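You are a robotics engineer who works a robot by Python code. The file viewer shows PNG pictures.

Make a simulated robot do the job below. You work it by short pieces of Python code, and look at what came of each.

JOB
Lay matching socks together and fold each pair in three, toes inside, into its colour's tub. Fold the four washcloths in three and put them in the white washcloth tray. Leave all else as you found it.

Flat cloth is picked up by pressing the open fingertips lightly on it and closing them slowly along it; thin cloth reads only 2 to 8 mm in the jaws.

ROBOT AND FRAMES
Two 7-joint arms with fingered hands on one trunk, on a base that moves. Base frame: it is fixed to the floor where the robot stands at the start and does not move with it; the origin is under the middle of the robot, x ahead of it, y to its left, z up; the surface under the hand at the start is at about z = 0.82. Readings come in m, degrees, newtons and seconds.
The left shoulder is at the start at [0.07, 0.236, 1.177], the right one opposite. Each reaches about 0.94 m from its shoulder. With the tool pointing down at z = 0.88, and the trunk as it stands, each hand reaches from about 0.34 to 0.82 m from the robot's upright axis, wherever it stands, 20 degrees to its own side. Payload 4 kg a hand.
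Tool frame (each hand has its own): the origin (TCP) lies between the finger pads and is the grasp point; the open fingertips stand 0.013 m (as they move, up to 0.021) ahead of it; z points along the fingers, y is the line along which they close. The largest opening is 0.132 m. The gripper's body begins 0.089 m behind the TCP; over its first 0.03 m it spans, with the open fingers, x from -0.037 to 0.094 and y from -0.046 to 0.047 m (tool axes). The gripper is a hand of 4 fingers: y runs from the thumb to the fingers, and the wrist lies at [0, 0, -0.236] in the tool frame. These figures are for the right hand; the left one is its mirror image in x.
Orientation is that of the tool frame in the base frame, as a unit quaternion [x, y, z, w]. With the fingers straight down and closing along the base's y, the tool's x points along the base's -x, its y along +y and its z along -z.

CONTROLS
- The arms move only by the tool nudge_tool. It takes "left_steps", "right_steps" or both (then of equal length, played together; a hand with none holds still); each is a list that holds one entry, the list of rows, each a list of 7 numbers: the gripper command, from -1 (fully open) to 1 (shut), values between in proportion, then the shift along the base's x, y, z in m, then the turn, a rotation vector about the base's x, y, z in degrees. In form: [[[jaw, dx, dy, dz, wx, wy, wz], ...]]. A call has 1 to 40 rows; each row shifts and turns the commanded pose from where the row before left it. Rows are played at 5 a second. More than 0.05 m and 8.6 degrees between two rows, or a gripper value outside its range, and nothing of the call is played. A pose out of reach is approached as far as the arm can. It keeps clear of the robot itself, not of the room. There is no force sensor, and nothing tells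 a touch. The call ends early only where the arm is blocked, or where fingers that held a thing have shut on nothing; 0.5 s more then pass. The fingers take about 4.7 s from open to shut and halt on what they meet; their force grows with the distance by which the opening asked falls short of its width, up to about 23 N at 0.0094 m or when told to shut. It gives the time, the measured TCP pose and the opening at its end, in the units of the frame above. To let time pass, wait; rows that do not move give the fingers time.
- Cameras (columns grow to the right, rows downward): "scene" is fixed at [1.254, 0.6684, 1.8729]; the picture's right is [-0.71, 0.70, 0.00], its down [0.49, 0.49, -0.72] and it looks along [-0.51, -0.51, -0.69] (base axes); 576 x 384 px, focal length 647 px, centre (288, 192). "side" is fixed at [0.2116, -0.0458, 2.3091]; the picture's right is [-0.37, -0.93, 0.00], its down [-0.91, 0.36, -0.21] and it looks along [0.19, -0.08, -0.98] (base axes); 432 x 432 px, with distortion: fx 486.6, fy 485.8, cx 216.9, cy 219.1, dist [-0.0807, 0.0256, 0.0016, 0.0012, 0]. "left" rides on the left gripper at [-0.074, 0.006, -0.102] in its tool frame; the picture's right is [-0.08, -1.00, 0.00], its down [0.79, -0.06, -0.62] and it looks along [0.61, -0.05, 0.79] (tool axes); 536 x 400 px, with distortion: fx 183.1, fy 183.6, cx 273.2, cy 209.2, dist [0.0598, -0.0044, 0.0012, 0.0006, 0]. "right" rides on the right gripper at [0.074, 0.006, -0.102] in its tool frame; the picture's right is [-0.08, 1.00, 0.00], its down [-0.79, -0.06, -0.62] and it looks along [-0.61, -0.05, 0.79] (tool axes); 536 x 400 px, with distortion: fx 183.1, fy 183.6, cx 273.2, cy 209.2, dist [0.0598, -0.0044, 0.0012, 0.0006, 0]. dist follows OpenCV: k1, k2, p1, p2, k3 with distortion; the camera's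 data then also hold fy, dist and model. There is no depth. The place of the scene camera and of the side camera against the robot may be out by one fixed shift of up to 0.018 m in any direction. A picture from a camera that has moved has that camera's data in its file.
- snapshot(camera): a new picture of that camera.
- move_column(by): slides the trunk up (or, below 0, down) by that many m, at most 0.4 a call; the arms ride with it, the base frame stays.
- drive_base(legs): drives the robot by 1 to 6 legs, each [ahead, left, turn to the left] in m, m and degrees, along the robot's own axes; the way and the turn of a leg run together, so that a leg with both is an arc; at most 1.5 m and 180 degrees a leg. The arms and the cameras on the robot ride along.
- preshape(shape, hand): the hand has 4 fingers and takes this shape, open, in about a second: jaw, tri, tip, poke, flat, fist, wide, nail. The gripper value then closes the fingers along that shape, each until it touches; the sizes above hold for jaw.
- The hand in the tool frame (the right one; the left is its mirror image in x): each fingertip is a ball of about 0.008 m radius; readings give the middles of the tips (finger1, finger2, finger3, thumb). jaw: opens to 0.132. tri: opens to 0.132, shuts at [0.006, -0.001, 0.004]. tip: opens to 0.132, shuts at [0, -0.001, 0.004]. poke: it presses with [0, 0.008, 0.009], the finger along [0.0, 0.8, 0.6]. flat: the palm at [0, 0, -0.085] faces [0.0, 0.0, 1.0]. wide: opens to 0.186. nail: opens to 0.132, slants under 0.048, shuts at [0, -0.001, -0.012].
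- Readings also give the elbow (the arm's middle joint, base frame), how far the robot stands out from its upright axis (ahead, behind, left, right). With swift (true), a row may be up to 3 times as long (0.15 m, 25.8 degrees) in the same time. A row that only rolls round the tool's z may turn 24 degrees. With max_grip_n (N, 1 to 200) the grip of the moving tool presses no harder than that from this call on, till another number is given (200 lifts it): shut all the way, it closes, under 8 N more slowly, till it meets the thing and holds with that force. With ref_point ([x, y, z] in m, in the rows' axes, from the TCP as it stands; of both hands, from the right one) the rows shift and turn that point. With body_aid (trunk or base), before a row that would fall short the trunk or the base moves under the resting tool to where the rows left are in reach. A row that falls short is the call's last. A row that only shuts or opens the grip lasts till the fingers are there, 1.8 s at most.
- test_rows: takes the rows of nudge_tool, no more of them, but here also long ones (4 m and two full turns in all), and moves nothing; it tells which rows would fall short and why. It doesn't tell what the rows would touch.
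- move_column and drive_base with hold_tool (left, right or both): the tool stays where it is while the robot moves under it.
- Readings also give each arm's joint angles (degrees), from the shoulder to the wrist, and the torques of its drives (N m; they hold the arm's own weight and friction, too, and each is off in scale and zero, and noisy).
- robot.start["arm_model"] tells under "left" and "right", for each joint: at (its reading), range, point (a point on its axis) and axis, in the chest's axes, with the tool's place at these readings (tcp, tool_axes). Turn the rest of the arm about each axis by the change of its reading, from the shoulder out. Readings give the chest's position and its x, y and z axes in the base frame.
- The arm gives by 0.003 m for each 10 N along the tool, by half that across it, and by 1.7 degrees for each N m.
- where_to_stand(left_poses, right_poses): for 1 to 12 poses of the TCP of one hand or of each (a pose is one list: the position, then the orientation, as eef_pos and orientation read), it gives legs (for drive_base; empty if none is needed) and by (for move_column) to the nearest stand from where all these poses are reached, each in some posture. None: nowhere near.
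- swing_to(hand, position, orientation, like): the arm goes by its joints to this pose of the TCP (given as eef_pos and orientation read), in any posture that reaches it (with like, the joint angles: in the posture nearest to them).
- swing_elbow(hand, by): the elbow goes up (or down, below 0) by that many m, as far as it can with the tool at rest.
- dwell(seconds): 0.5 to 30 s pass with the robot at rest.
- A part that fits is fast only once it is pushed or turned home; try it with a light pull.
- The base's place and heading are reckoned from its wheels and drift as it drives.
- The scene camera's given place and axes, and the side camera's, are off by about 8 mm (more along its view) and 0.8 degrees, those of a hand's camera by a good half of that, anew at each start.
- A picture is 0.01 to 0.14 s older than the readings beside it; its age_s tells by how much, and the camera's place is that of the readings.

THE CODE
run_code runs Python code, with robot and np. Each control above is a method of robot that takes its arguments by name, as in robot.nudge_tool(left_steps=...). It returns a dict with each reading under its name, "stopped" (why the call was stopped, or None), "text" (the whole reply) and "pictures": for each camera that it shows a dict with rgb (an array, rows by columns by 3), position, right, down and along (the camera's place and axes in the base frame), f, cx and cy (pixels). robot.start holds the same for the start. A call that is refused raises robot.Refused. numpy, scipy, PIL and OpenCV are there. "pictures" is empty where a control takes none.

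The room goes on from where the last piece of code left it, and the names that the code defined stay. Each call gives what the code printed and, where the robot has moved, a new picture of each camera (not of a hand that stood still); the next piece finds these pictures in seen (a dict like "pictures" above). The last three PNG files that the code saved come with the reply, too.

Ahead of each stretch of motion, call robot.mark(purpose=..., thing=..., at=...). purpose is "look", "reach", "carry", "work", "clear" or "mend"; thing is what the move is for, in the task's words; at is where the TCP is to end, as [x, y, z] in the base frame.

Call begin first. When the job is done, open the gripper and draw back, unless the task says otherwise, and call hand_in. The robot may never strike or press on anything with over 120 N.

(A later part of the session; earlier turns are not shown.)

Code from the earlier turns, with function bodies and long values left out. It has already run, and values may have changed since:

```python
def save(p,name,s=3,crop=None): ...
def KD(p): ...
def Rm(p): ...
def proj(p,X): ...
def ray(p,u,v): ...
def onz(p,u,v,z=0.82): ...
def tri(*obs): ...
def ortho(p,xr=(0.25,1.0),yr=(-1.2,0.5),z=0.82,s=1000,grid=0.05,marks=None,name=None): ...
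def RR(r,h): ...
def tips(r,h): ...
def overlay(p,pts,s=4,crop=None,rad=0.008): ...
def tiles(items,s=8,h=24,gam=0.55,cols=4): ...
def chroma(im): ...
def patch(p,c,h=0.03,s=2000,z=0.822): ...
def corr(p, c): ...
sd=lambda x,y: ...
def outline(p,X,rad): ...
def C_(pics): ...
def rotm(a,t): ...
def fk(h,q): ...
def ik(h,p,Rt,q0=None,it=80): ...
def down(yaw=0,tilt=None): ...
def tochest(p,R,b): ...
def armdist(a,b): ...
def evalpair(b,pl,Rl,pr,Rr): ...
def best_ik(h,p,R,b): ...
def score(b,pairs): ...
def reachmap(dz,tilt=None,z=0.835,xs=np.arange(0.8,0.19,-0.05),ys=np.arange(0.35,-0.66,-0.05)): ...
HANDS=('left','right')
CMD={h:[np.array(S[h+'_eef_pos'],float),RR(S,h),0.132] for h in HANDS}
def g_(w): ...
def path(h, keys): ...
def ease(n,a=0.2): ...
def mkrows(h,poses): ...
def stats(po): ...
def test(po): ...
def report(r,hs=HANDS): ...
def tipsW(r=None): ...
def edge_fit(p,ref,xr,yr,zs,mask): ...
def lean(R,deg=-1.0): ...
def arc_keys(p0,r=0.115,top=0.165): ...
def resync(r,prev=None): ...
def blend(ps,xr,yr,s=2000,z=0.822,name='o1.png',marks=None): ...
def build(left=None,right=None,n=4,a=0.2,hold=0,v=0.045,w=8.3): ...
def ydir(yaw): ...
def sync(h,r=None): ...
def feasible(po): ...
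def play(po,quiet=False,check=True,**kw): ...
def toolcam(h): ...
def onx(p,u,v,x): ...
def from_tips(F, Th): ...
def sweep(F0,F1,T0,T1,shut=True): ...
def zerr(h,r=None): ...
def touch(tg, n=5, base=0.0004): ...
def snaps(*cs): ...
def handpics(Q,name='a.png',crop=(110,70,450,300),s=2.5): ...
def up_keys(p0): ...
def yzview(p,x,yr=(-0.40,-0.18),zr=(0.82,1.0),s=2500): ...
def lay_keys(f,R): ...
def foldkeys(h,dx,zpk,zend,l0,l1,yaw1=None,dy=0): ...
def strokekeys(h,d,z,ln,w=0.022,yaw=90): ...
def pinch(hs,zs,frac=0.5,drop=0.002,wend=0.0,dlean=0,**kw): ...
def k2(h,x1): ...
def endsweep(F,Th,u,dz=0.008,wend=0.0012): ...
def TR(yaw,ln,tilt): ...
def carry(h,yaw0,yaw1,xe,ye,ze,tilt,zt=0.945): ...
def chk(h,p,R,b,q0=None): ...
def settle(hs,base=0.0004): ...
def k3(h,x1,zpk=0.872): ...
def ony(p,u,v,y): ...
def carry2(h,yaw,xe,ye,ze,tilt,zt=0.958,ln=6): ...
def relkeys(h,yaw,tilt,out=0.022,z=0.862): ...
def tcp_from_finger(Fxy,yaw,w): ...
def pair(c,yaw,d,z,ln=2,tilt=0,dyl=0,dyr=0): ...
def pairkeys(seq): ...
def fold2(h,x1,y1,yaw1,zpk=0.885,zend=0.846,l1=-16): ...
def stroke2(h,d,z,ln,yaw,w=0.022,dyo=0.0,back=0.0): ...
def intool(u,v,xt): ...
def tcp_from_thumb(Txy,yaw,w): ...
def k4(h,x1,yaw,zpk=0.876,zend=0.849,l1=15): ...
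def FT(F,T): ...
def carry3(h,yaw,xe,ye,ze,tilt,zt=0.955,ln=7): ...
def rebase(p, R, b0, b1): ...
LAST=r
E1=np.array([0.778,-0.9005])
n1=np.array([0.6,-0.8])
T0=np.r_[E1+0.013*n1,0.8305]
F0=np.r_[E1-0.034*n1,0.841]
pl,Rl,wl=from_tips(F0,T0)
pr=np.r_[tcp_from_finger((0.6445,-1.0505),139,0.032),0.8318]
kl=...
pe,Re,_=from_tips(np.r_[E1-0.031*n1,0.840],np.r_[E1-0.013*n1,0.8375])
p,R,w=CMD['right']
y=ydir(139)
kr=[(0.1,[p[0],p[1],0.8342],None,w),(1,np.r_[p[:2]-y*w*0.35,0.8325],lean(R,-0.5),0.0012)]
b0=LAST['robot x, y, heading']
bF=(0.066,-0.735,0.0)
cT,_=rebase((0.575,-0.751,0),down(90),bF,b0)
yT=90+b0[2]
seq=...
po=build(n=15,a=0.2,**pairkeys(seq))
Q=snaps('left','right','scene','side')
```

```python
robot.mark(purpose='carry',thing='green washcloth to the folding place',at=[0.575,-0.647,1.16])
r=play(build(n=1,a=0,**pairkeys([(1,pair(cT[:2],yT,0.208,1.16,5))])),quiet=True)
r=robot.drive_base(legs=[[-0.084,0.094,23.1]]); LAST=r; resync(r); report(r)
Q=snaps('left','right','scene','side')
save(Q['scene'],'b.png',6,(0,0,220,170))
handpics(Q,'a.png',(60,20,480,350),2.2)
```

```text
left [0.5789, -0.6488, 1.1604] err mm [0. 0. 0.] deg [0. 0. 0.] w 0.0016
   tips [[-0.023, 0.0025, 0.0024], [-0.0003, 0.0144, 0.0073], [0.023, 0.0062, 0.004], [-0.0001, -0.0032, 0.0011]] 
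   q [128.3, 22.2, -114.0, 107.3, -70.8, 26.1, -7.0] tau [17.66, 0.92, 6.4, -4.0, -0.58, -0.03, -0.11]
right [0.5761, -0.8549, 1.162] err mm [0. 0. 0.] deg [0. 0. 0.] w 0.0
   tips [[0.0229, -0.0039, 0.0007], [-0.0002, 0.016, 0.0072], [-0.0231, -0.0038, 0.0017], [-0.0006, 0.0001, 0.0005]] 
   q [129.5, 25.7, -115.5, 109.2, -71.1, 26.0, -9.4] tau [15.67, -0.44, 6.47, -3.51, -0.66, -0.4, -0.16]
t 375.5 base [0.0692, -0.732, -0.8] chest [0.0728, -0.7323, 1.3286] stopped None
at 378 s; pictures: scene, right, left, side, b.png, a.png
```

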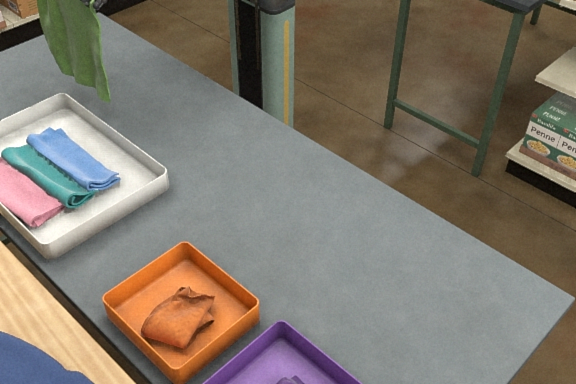

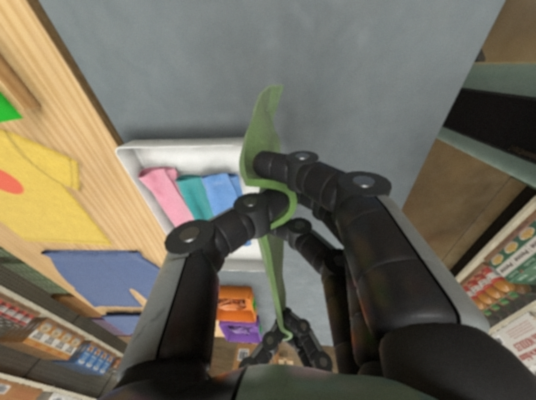

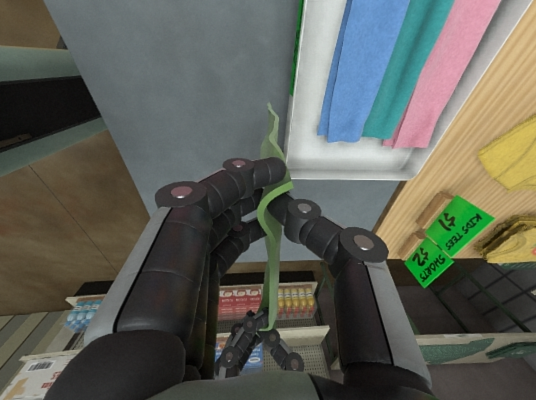

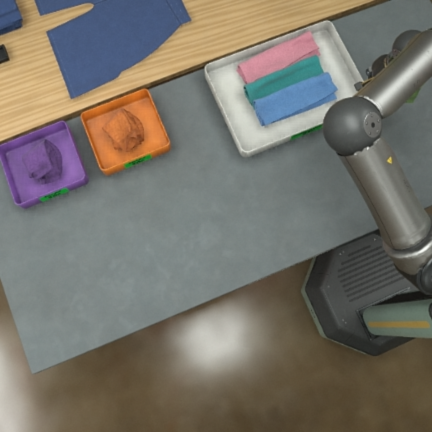

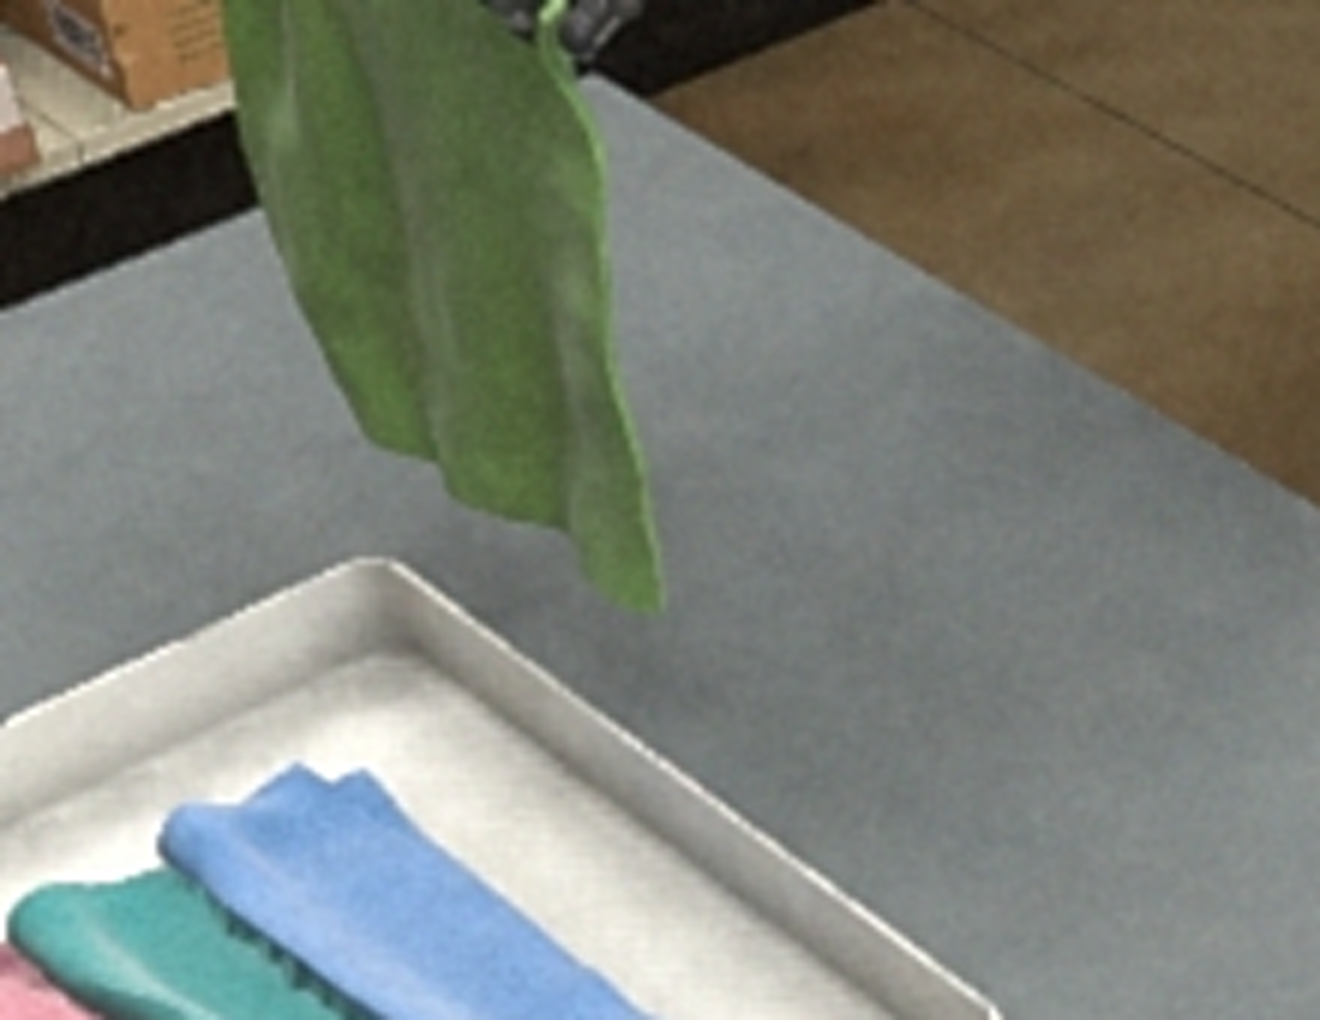

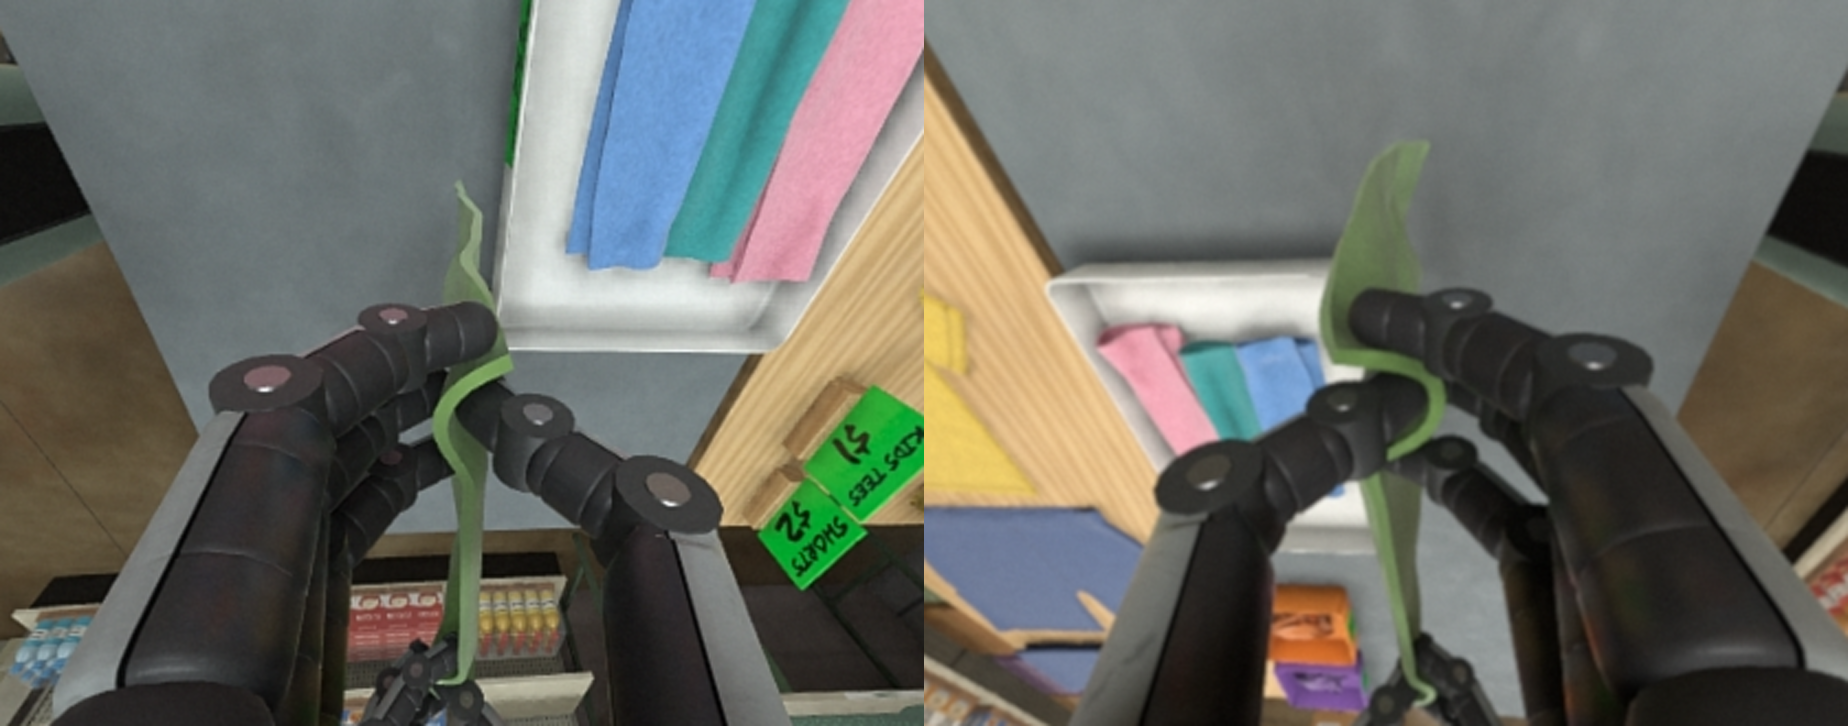

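```python
robot.mark(purpose='work',thing='green washcloth, lay it flat',at=[0.325,-0.647,0.858])
yc=-0.751; d=0.208
seq=[(0.14,pair((0.600,yc),90,d,1.108,5)),(0.3,pair((0.556,yc),90,d,1.072,5)),(0.5,pair((0.49,yc),90,d,1.012,5)),(0.7,pair((0.418,yc),90,d,0.942,4)),(0.88,pair((0.353,yc),90,d,0.882,2)),(1,pair((0.322,yc),90,d,0.856,-2))]
po=build(n=18,a=0.1,**pairkeys(seq)); stats(po)
r=play(po)
Q=snaps('left','right','scene','side')
handpics(Q,'a.png',(0,60,536,330),1.8); save(Q['scene'],'b.png',8,(50,20,220,140))
blend([Q['left'],Q['right']],(0.26,0.66),(-0.98,-0.54),2000,0.824,'o1.png',tipsW())
```

```text
left 18 rows, max step 0.032 m 1.8 deg
right 18 rows, max step 0.032 m 1.8 deg
left [0.322, -0.6485, 0.8563] err mm [ 0.  -1.5  0.3] deg [ 0.2 -0.2 -0. ] w 0.0016
   tips [[-0.023, 0.0025, 0.0024], [-0.0003, 0.0144, 0.0073], [0.0231, 0.0061, 0.0045], [-0.0001, -0.0032, 0.0011]] 
   q [90.0, 11.3, -129.5, 132.4, -58.1, -23.8, 24.3] tau [14.98, 1.51, 4.64, 3.31, -0.49, 0.49, -0.12]
right [0.3222, -0.8552, 0.8566] err mm [ 0.2 -0.2 -0.4] deg [ 0.  -0.1  0.2] w 0.0
   tips [[0.0229, -0.0039, 0.0007], [-0.0002, 0.016, 0.0072], [-0.0231, -0.0038, 0.0017], [-0.0006, 0.0001, 0.0005]] 
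   q [87.1, 20.4, -127.5, 134.5, -61.7, -26.4, 16.8] tau [12.78, -0.3, 4.89, 3.72, -0.7, 0.06, -0.07]
t 383.4 base [0.0692, -0.7321, -0.8] chest [0.0726, -0.7337, 1.3289] stopped None
at 383 s; pictures: scene, right, left, side, a.png, b.png, o1.png
```

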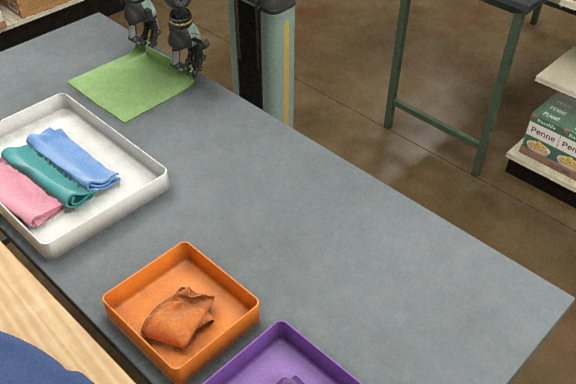

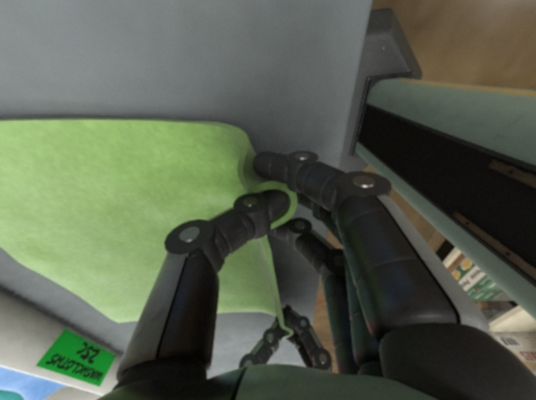

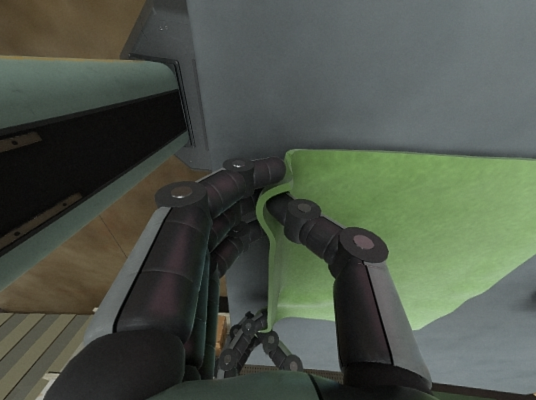

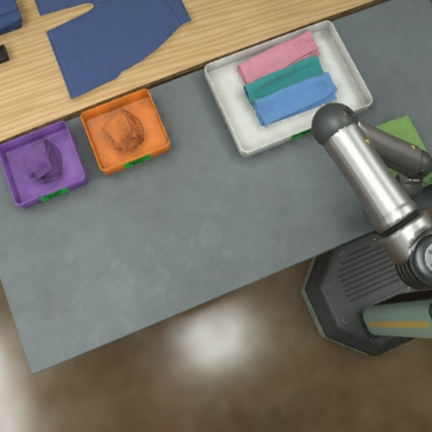

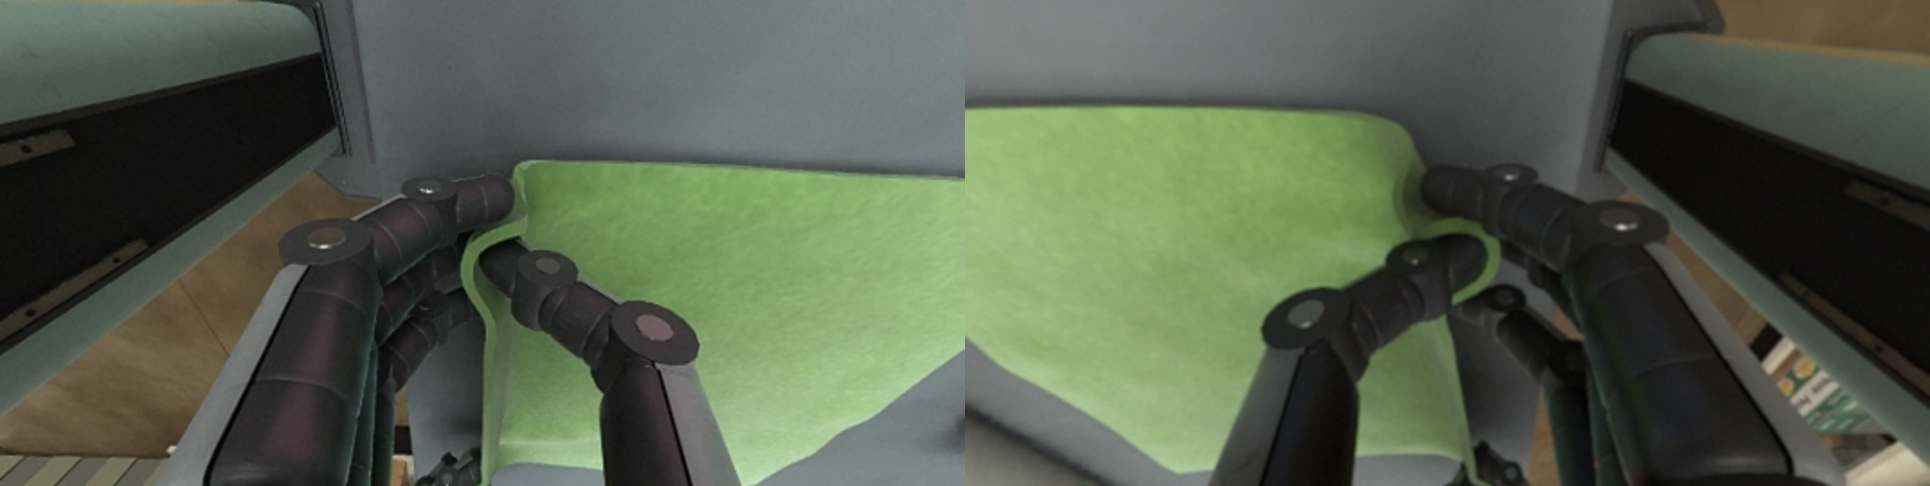

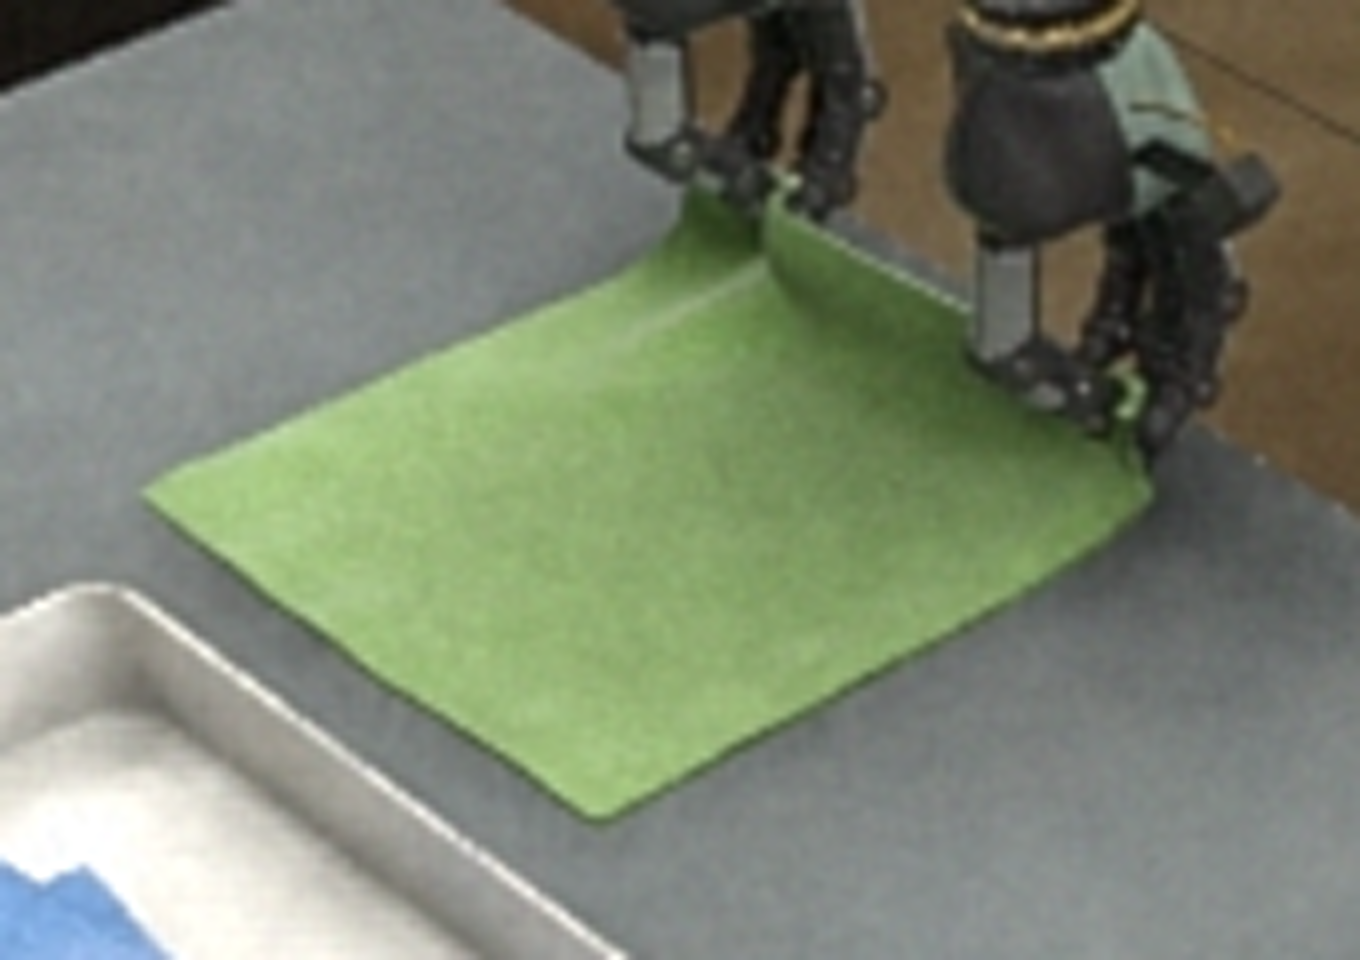

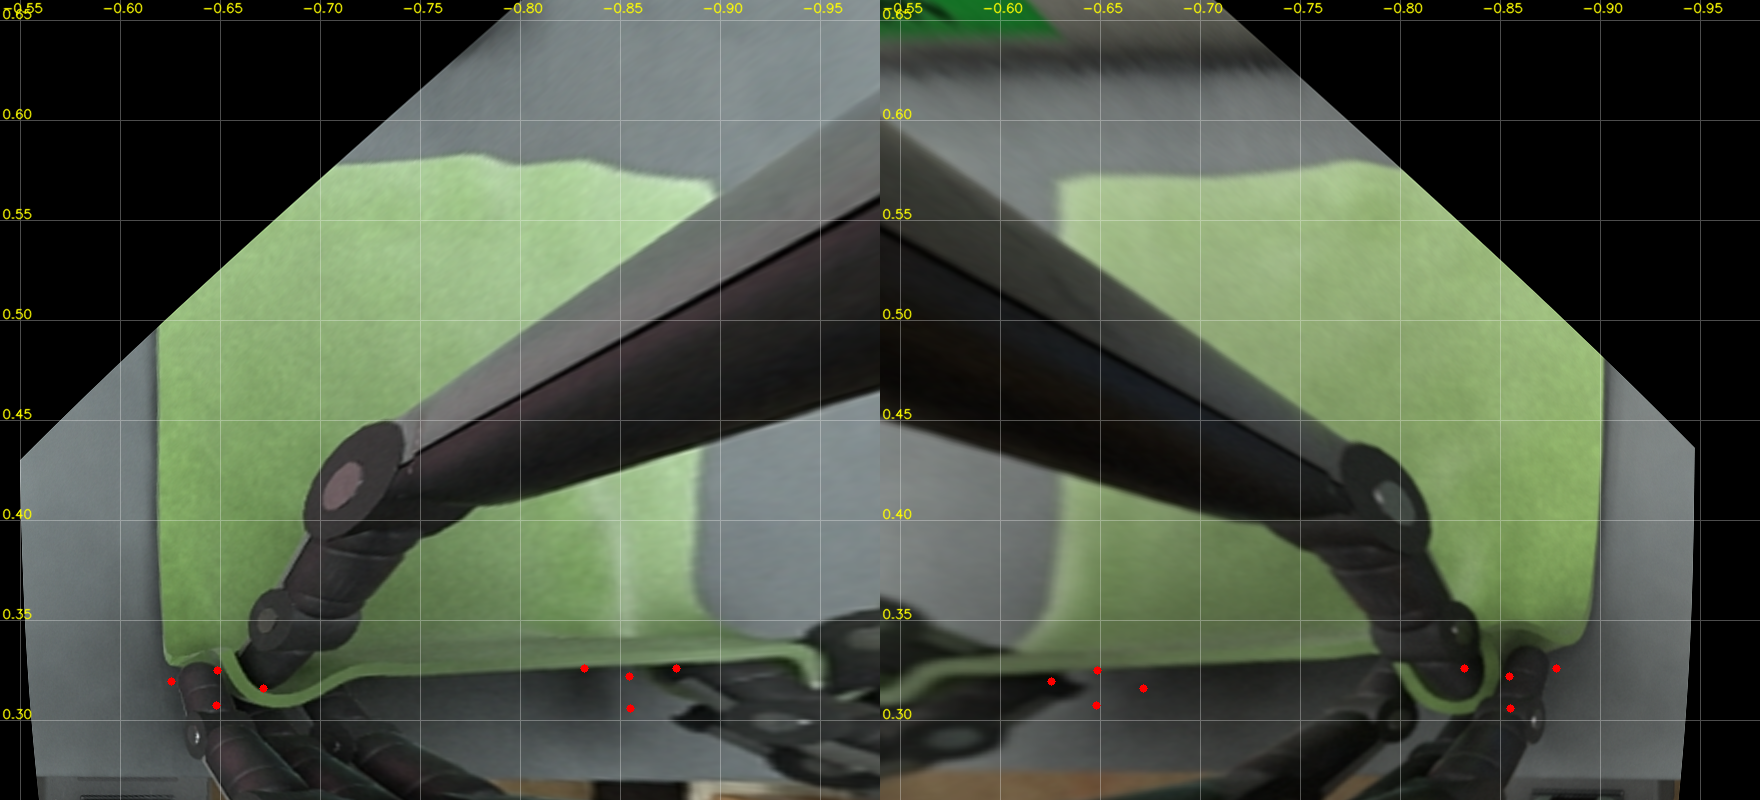

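```python
robot.mark(purpose='work',thing='green washcloth, first fold',at=[0.426,-0.65,0.846])
po=build(n=8,a=0.2,left=fold2('left',0.425,-0.651,90),right=fold2('right',0.425,-0.859,90,zend=0.847))
r=play(po)
Q=snaps('left','right','scene')
handpics(Q,'a.png')
blend([Q['left'],Q['right']],(0.28,0.66),(-0.98,-0.54),2000,0.825,'o1.png',tipsW())
```

```text
left [0.4242, -0.6525, 0.8465] err mm [-0.8 -1.5  0.5] deg [ 0.1  0.  -0.1] w 0.0016
   tips [[-0.023, 0.0025, 0.0024], [-0.0003, 0.0144, 0.0073], [0.0231, 0.0061, 0.0045], [0.0003, -0.0032, 0.0004]] 
   q [92.4, 16.3, -128.3, 107.4, -53.6, 7.6, -1.9] tau [18.46, 1.51, 5.89, 0.95, -0.64, 0.42, -0.1]
right [0.4238, -0.8594, 0.8474] err mm [-1.2 -0.4  0.4] deg [ 0.1  0.  -0.2] w 0.0
   tips [[0.0229, -0.0039, 0.0007], [-0.0002, 0.016, 0.0072], [-0.0231, -0.0038, 0.0017], [0.0, -0.0002, -0.0006]] 
   q [89.8, 23.9, -124.6, 108.9, -59.1, 4.8, -8.5] tau [15.7, -0.08, 5.76, 0.94, -0.54, -0.19, -0.18]
t 385.4 base [0.0693, -0.7321, -0.8] chest [0.0731, -0.7336, 1.3286] stopped None
at 385 s; pictures: scene, right, left, side, a.png, o1.png
```

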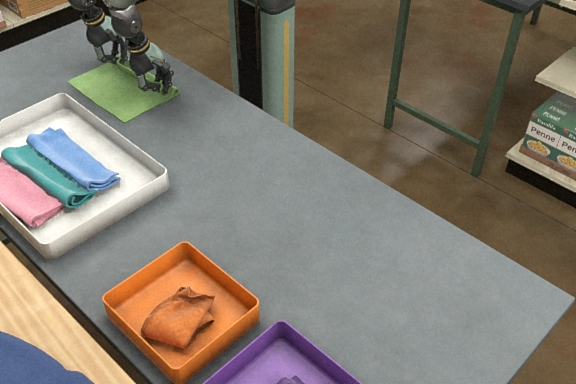

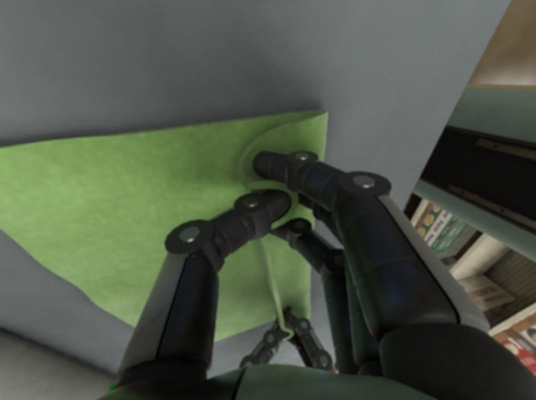

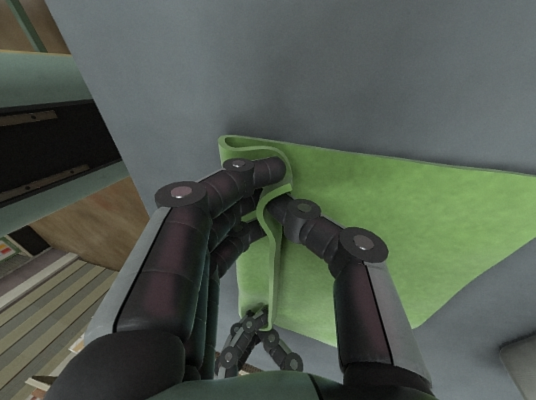

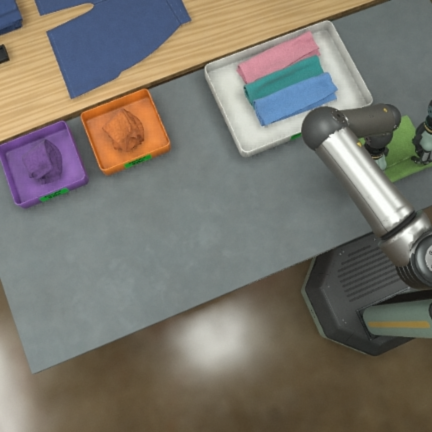

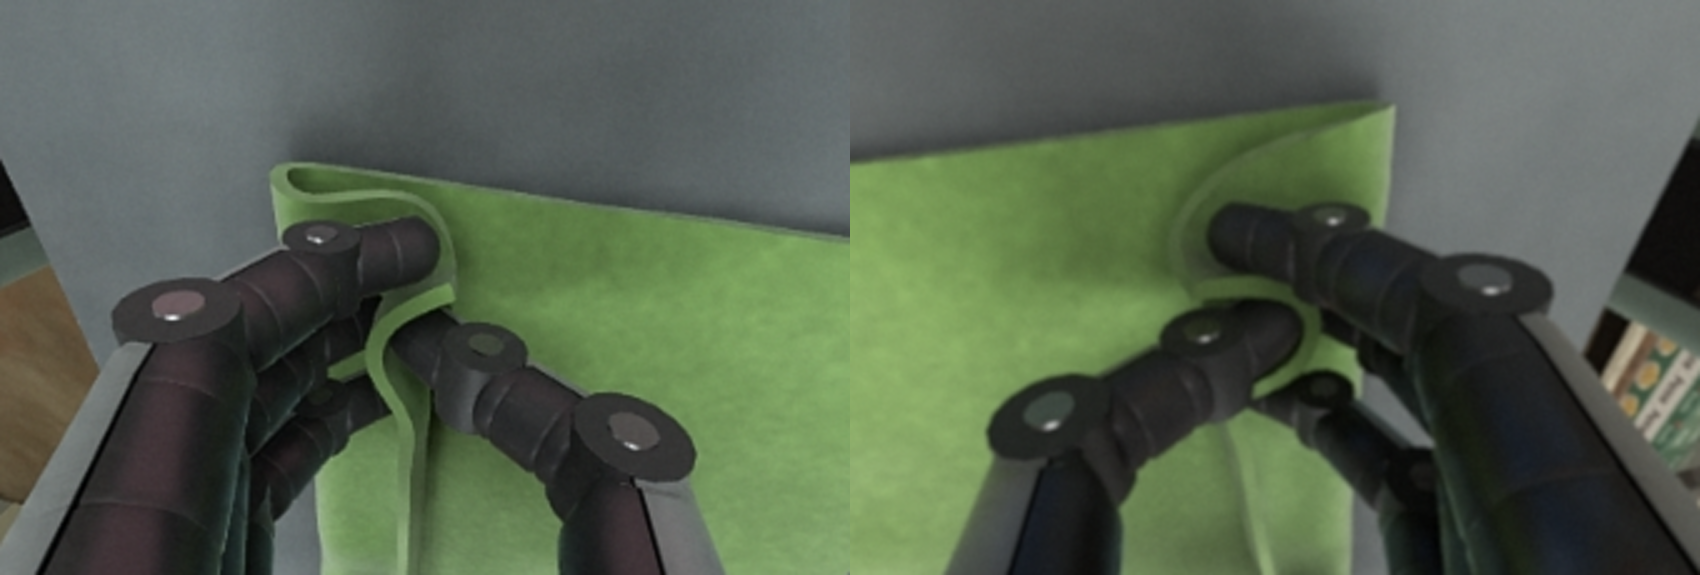

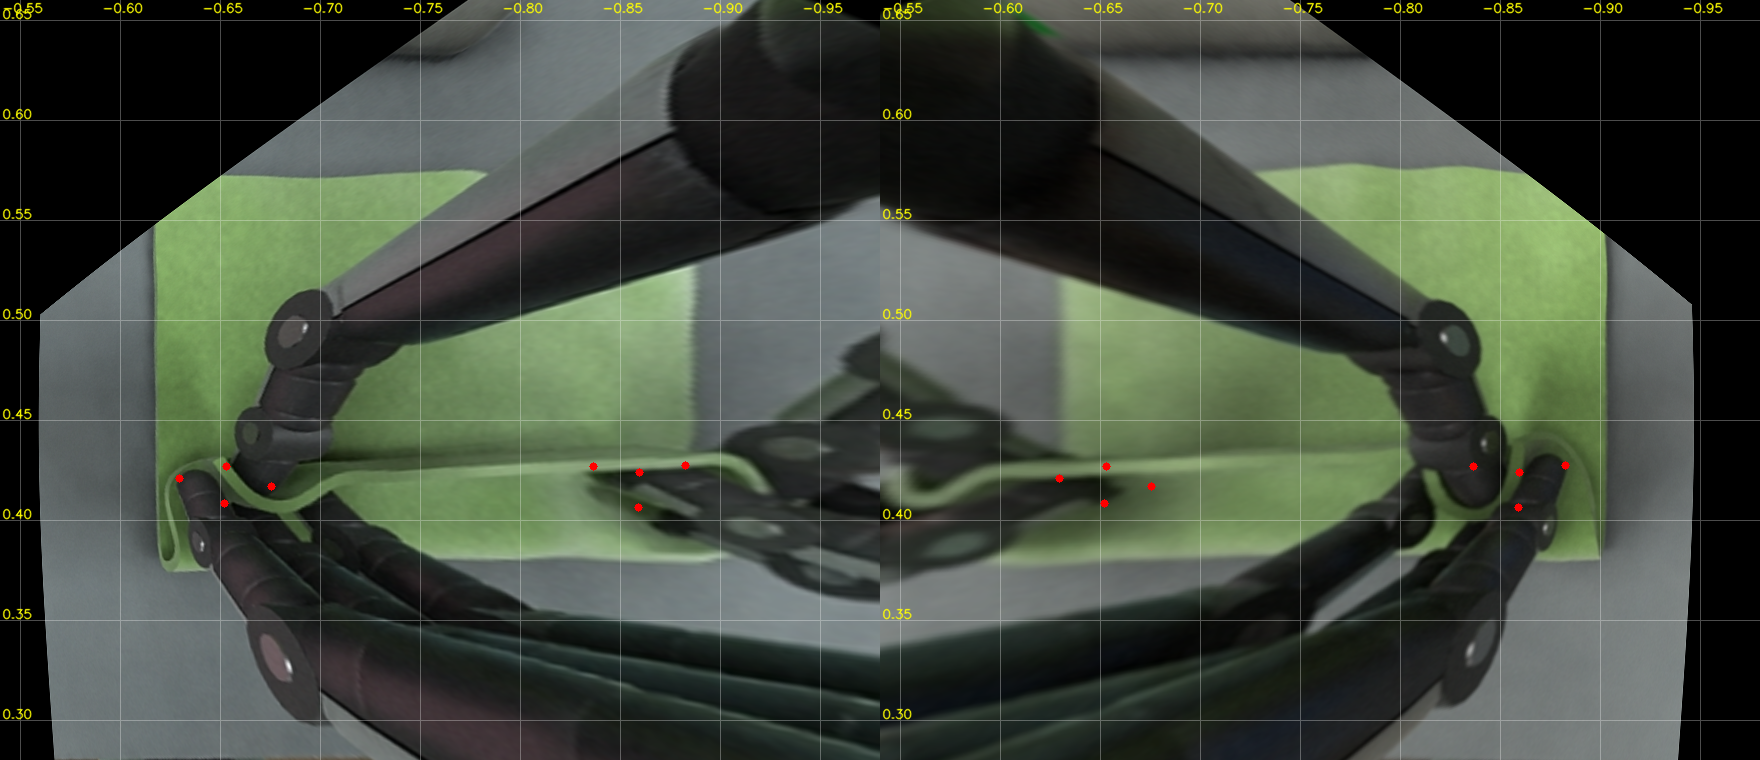

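```python
robot.mark(purpose='work',thing='green washcloth, lay the hem flat',at=[0.482,-0.652,0.87])
po=build(n=10,a=0.15,left=stroke2('left',0.045,0.8462,6,90,dyo=-0.002),right=stroke2('right',0.045,0.8472,6,90,dyo=-0.002))
r=play(po)
Q=snaps('left','right','scene')
handpics(Q,'a.png',(60,60,480,330),2.2)
blend([Q['left'],Q['right']],(0.28,0.66),(-0.98,-0.54),2000,0.825,'o1.png',tipsW())
```

```text
left [0.4815, -0.6522, 0.8708] err mm [-0.5  0.8 -0.4] deg [-0.   0.   0.1] w 0.0244
   tips [[-0.023, 0.021, 0.0057], [0.0001, 0.0212, 0.0053], [0.0234, 0.0214, 0.0051], [0.001, -0.0216, 0.0046]] 
   q [95.9, 17.3, -127.0, 116.5, -56.0, -15.9, 5.3] tau [17.67, 1.09, 7.01, 1.55, 0.19, -0.11, -0.08]
right [0.4825, -0.8599, 0.8713] err mm [ 0.5  1.1 -0.9] deg [ 0.1 -0.1  0. ] w 0.0235
   tips [[0.0229, 0.0211, 0.0062], [0.0001, 0.0208, 0.0061], [-0.0227, 0.0213, 0.0055], [-0.0005, -0.0218, 0.0043]] 
   q [94.1, 25.4, -125.3, 118.4, -57.8, -18.2, -2.4] tau [15.99, -0.75, 7.23, 1.98, 0.14, -0.33, -0.18]
t 388.7 base [0.0693, -0.7321, -0.8] chest [0.0736, -0.7332, 1.3306] stopped None
at 389 s; pictures: scene, right, left, side, a.png, o1.png
```

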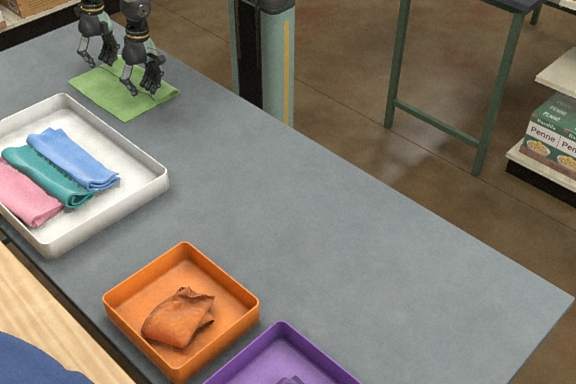

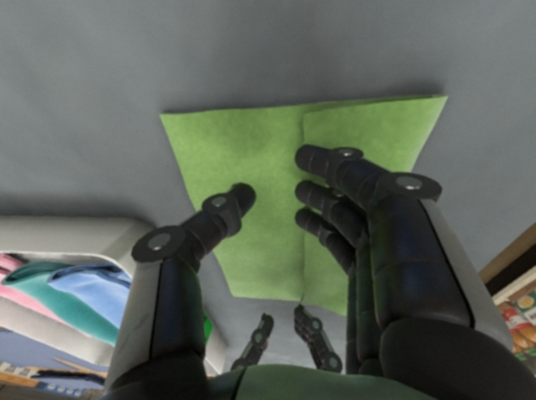

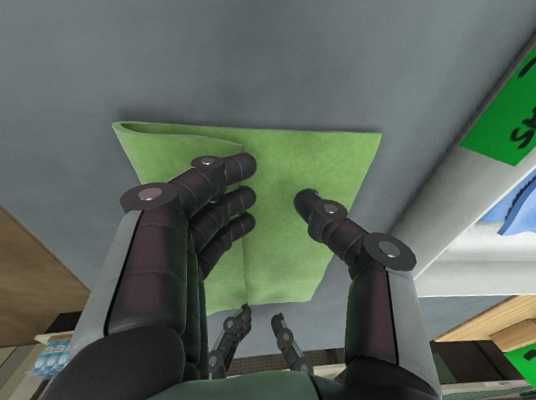

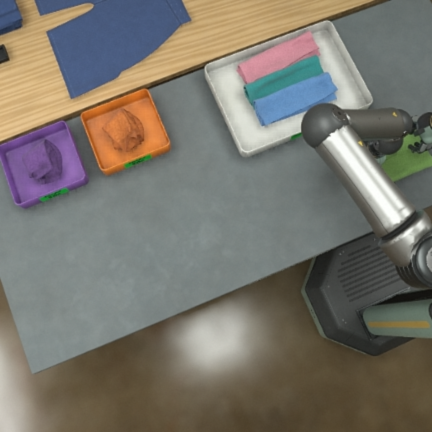

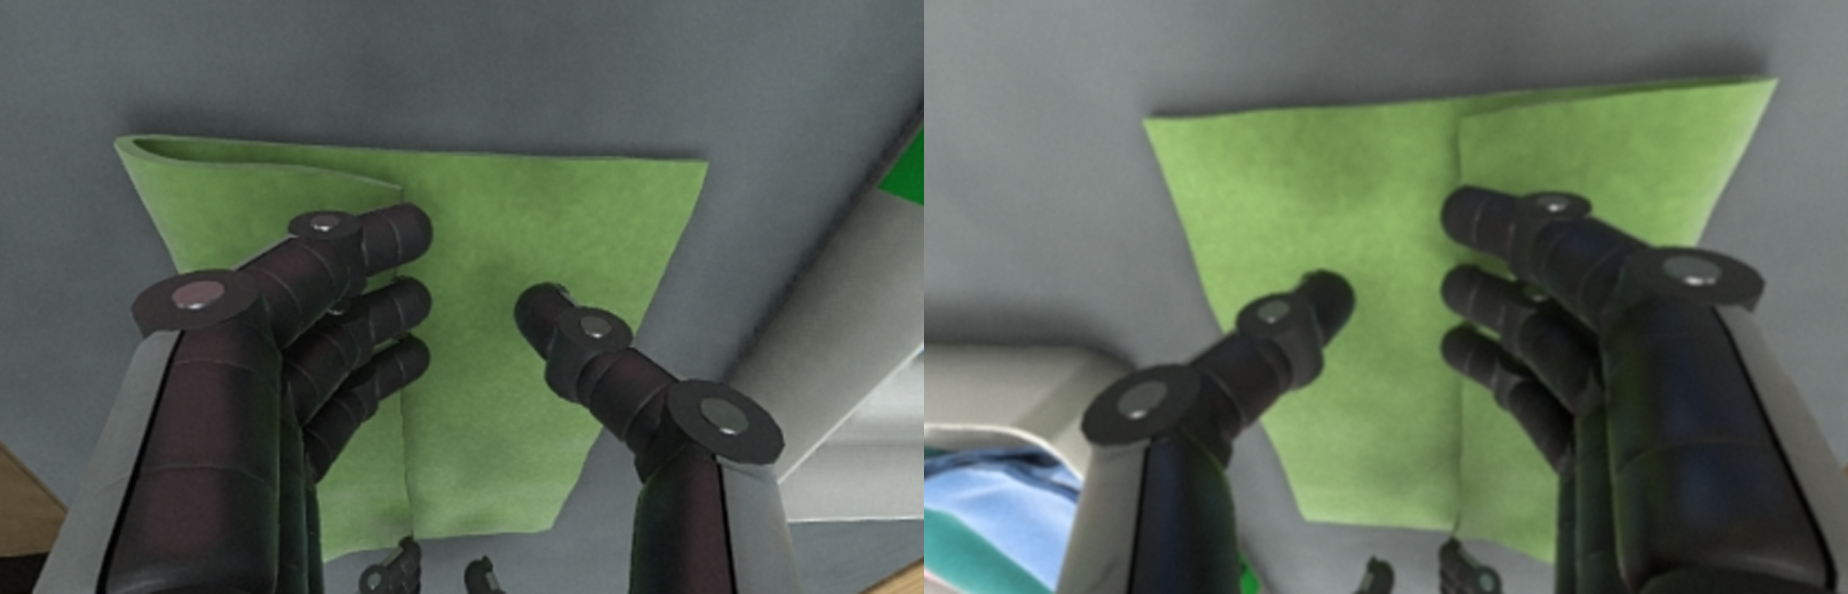

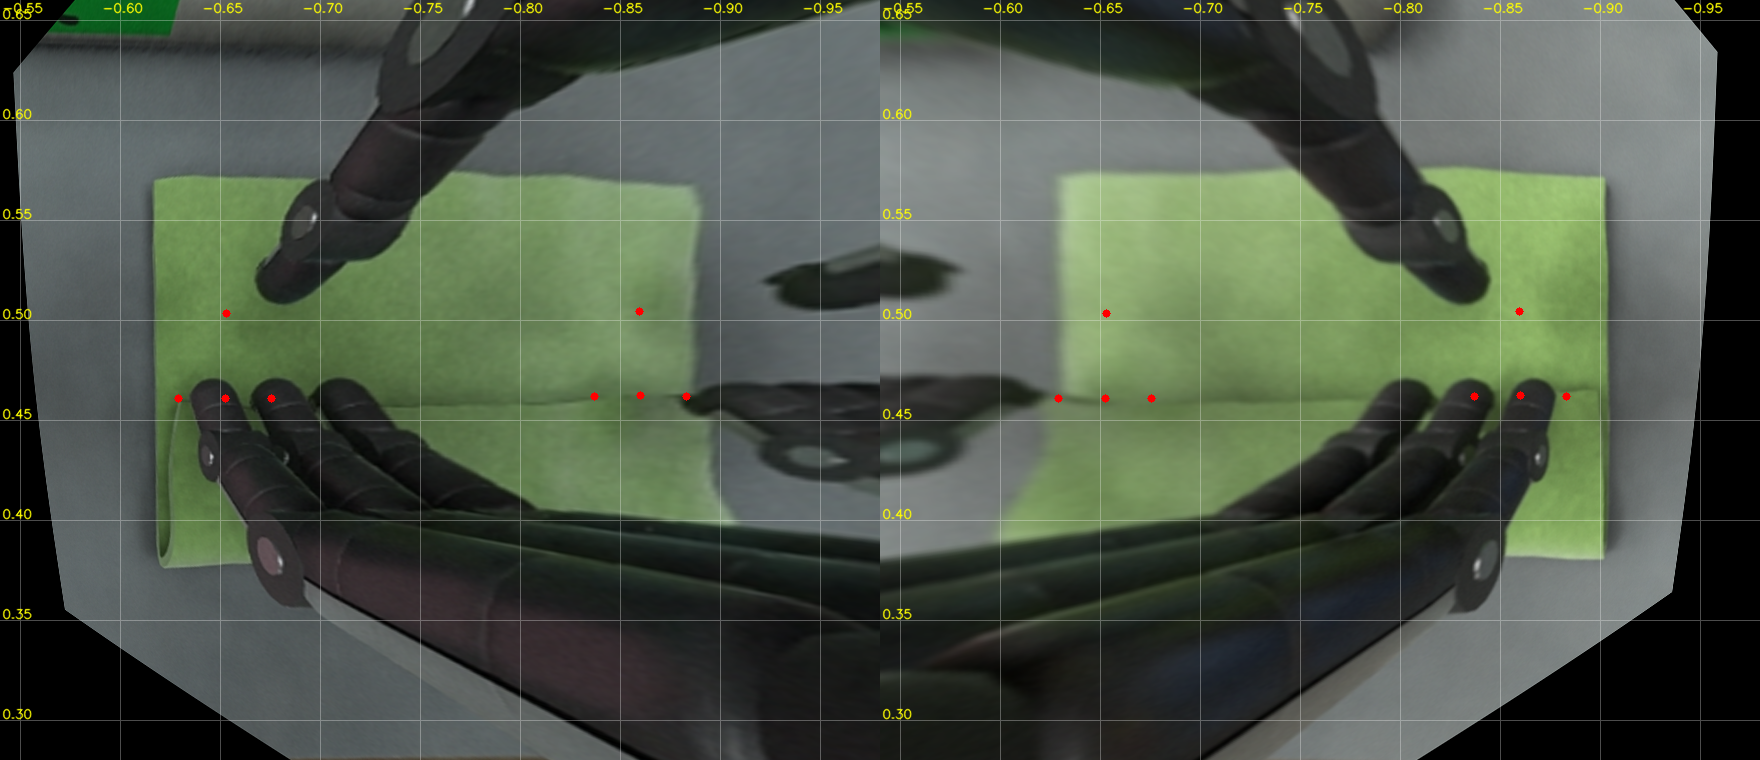

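```python
robot.mark(purpose='reach',thing='green washcloth, far edge',at=[0.54,-0.655,0.8335])
yw=90; w=0.029
tg={'left':(tcp_from_thumb((0.5635,-0.655),yw,w),0.8335,TR(yw,-1.5,0),w),'right':(tcp_from_thumb((0.565,-0.864),yw,w),0.8345,TR(yw,-1.5,0),w)}
play(build(n=5,a=0.25,**{h:[(0.6,[t[0][0]-0.006,t[0][1],0.858],t[2],t[3]),(1,[*t[0],t[1]],t[2],t[3])] for h,t in tg.items()}),quiet=True)
print({h:(round(1000*zerr(h),1),LAST[h+'_joint torques'][0]) for h in HANDS})
zs=settle(HANDS); print(zs)
robot.mark(purpose='work',thing='green washcloth, pinch far edge',at=[0.522,-0.655,0.832])
r=pinch(HANDS,zs,frac=-0.6,dlean=-4,wend=0.0012)
Q=snaps('left','right','scene')
handpics(Q,'a.png')
```

```text
{'left': (np.float64(1.7), 18.07), 'right': (np.float64(2.4), 14.12)}
{'left': 0.8332, 'right': 0.8349}
left [0.5229, -0.6553, 0.8333] err mm [ 0.8 -0.3  2.1] deg [-0.1 -0.4  0.2] w 0.0104
   tips [[-0.0233, 0.0081, 0.0029], [0.0, 0.0123, 0.0052], [0.0227, 0.0085, 0.0029], [-0.0002, -0.008, 0.0006]] 
   q [89.7, 16.2, -124.4, 96.2, -56.4, 1.0, -10.2] tau [16.54, 0.86, 5.09, 0.94, -0.27, 0.32, -0.06]
right [0.5239, -0.8618, 0.8349] err mm [0.3 2.2 2. ] deg [ 0.2 -0.1 -0.1] w 0.0083
   tips [[0.0236, 0.0029, 0.0005], [0.0003, 0.0113, 0.0059], [-0.0236, 0.0065, 0.0018], [0.0003, -0.0045, -0.0002]] 
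   q [90.3, 21.7, -125.1, 98.0, -56.5, 0.7, -15.8] tau [15.79, -0.37, 5.75, 1.06, -0.22, 0.12, -0.16]
t 392.6 base [0.0693, -0.7321, -0.8] chest [0.0732, -0.7332, 1.3279] stopped None
at 393 s; pictures: scene, right, left, side, a.png
```

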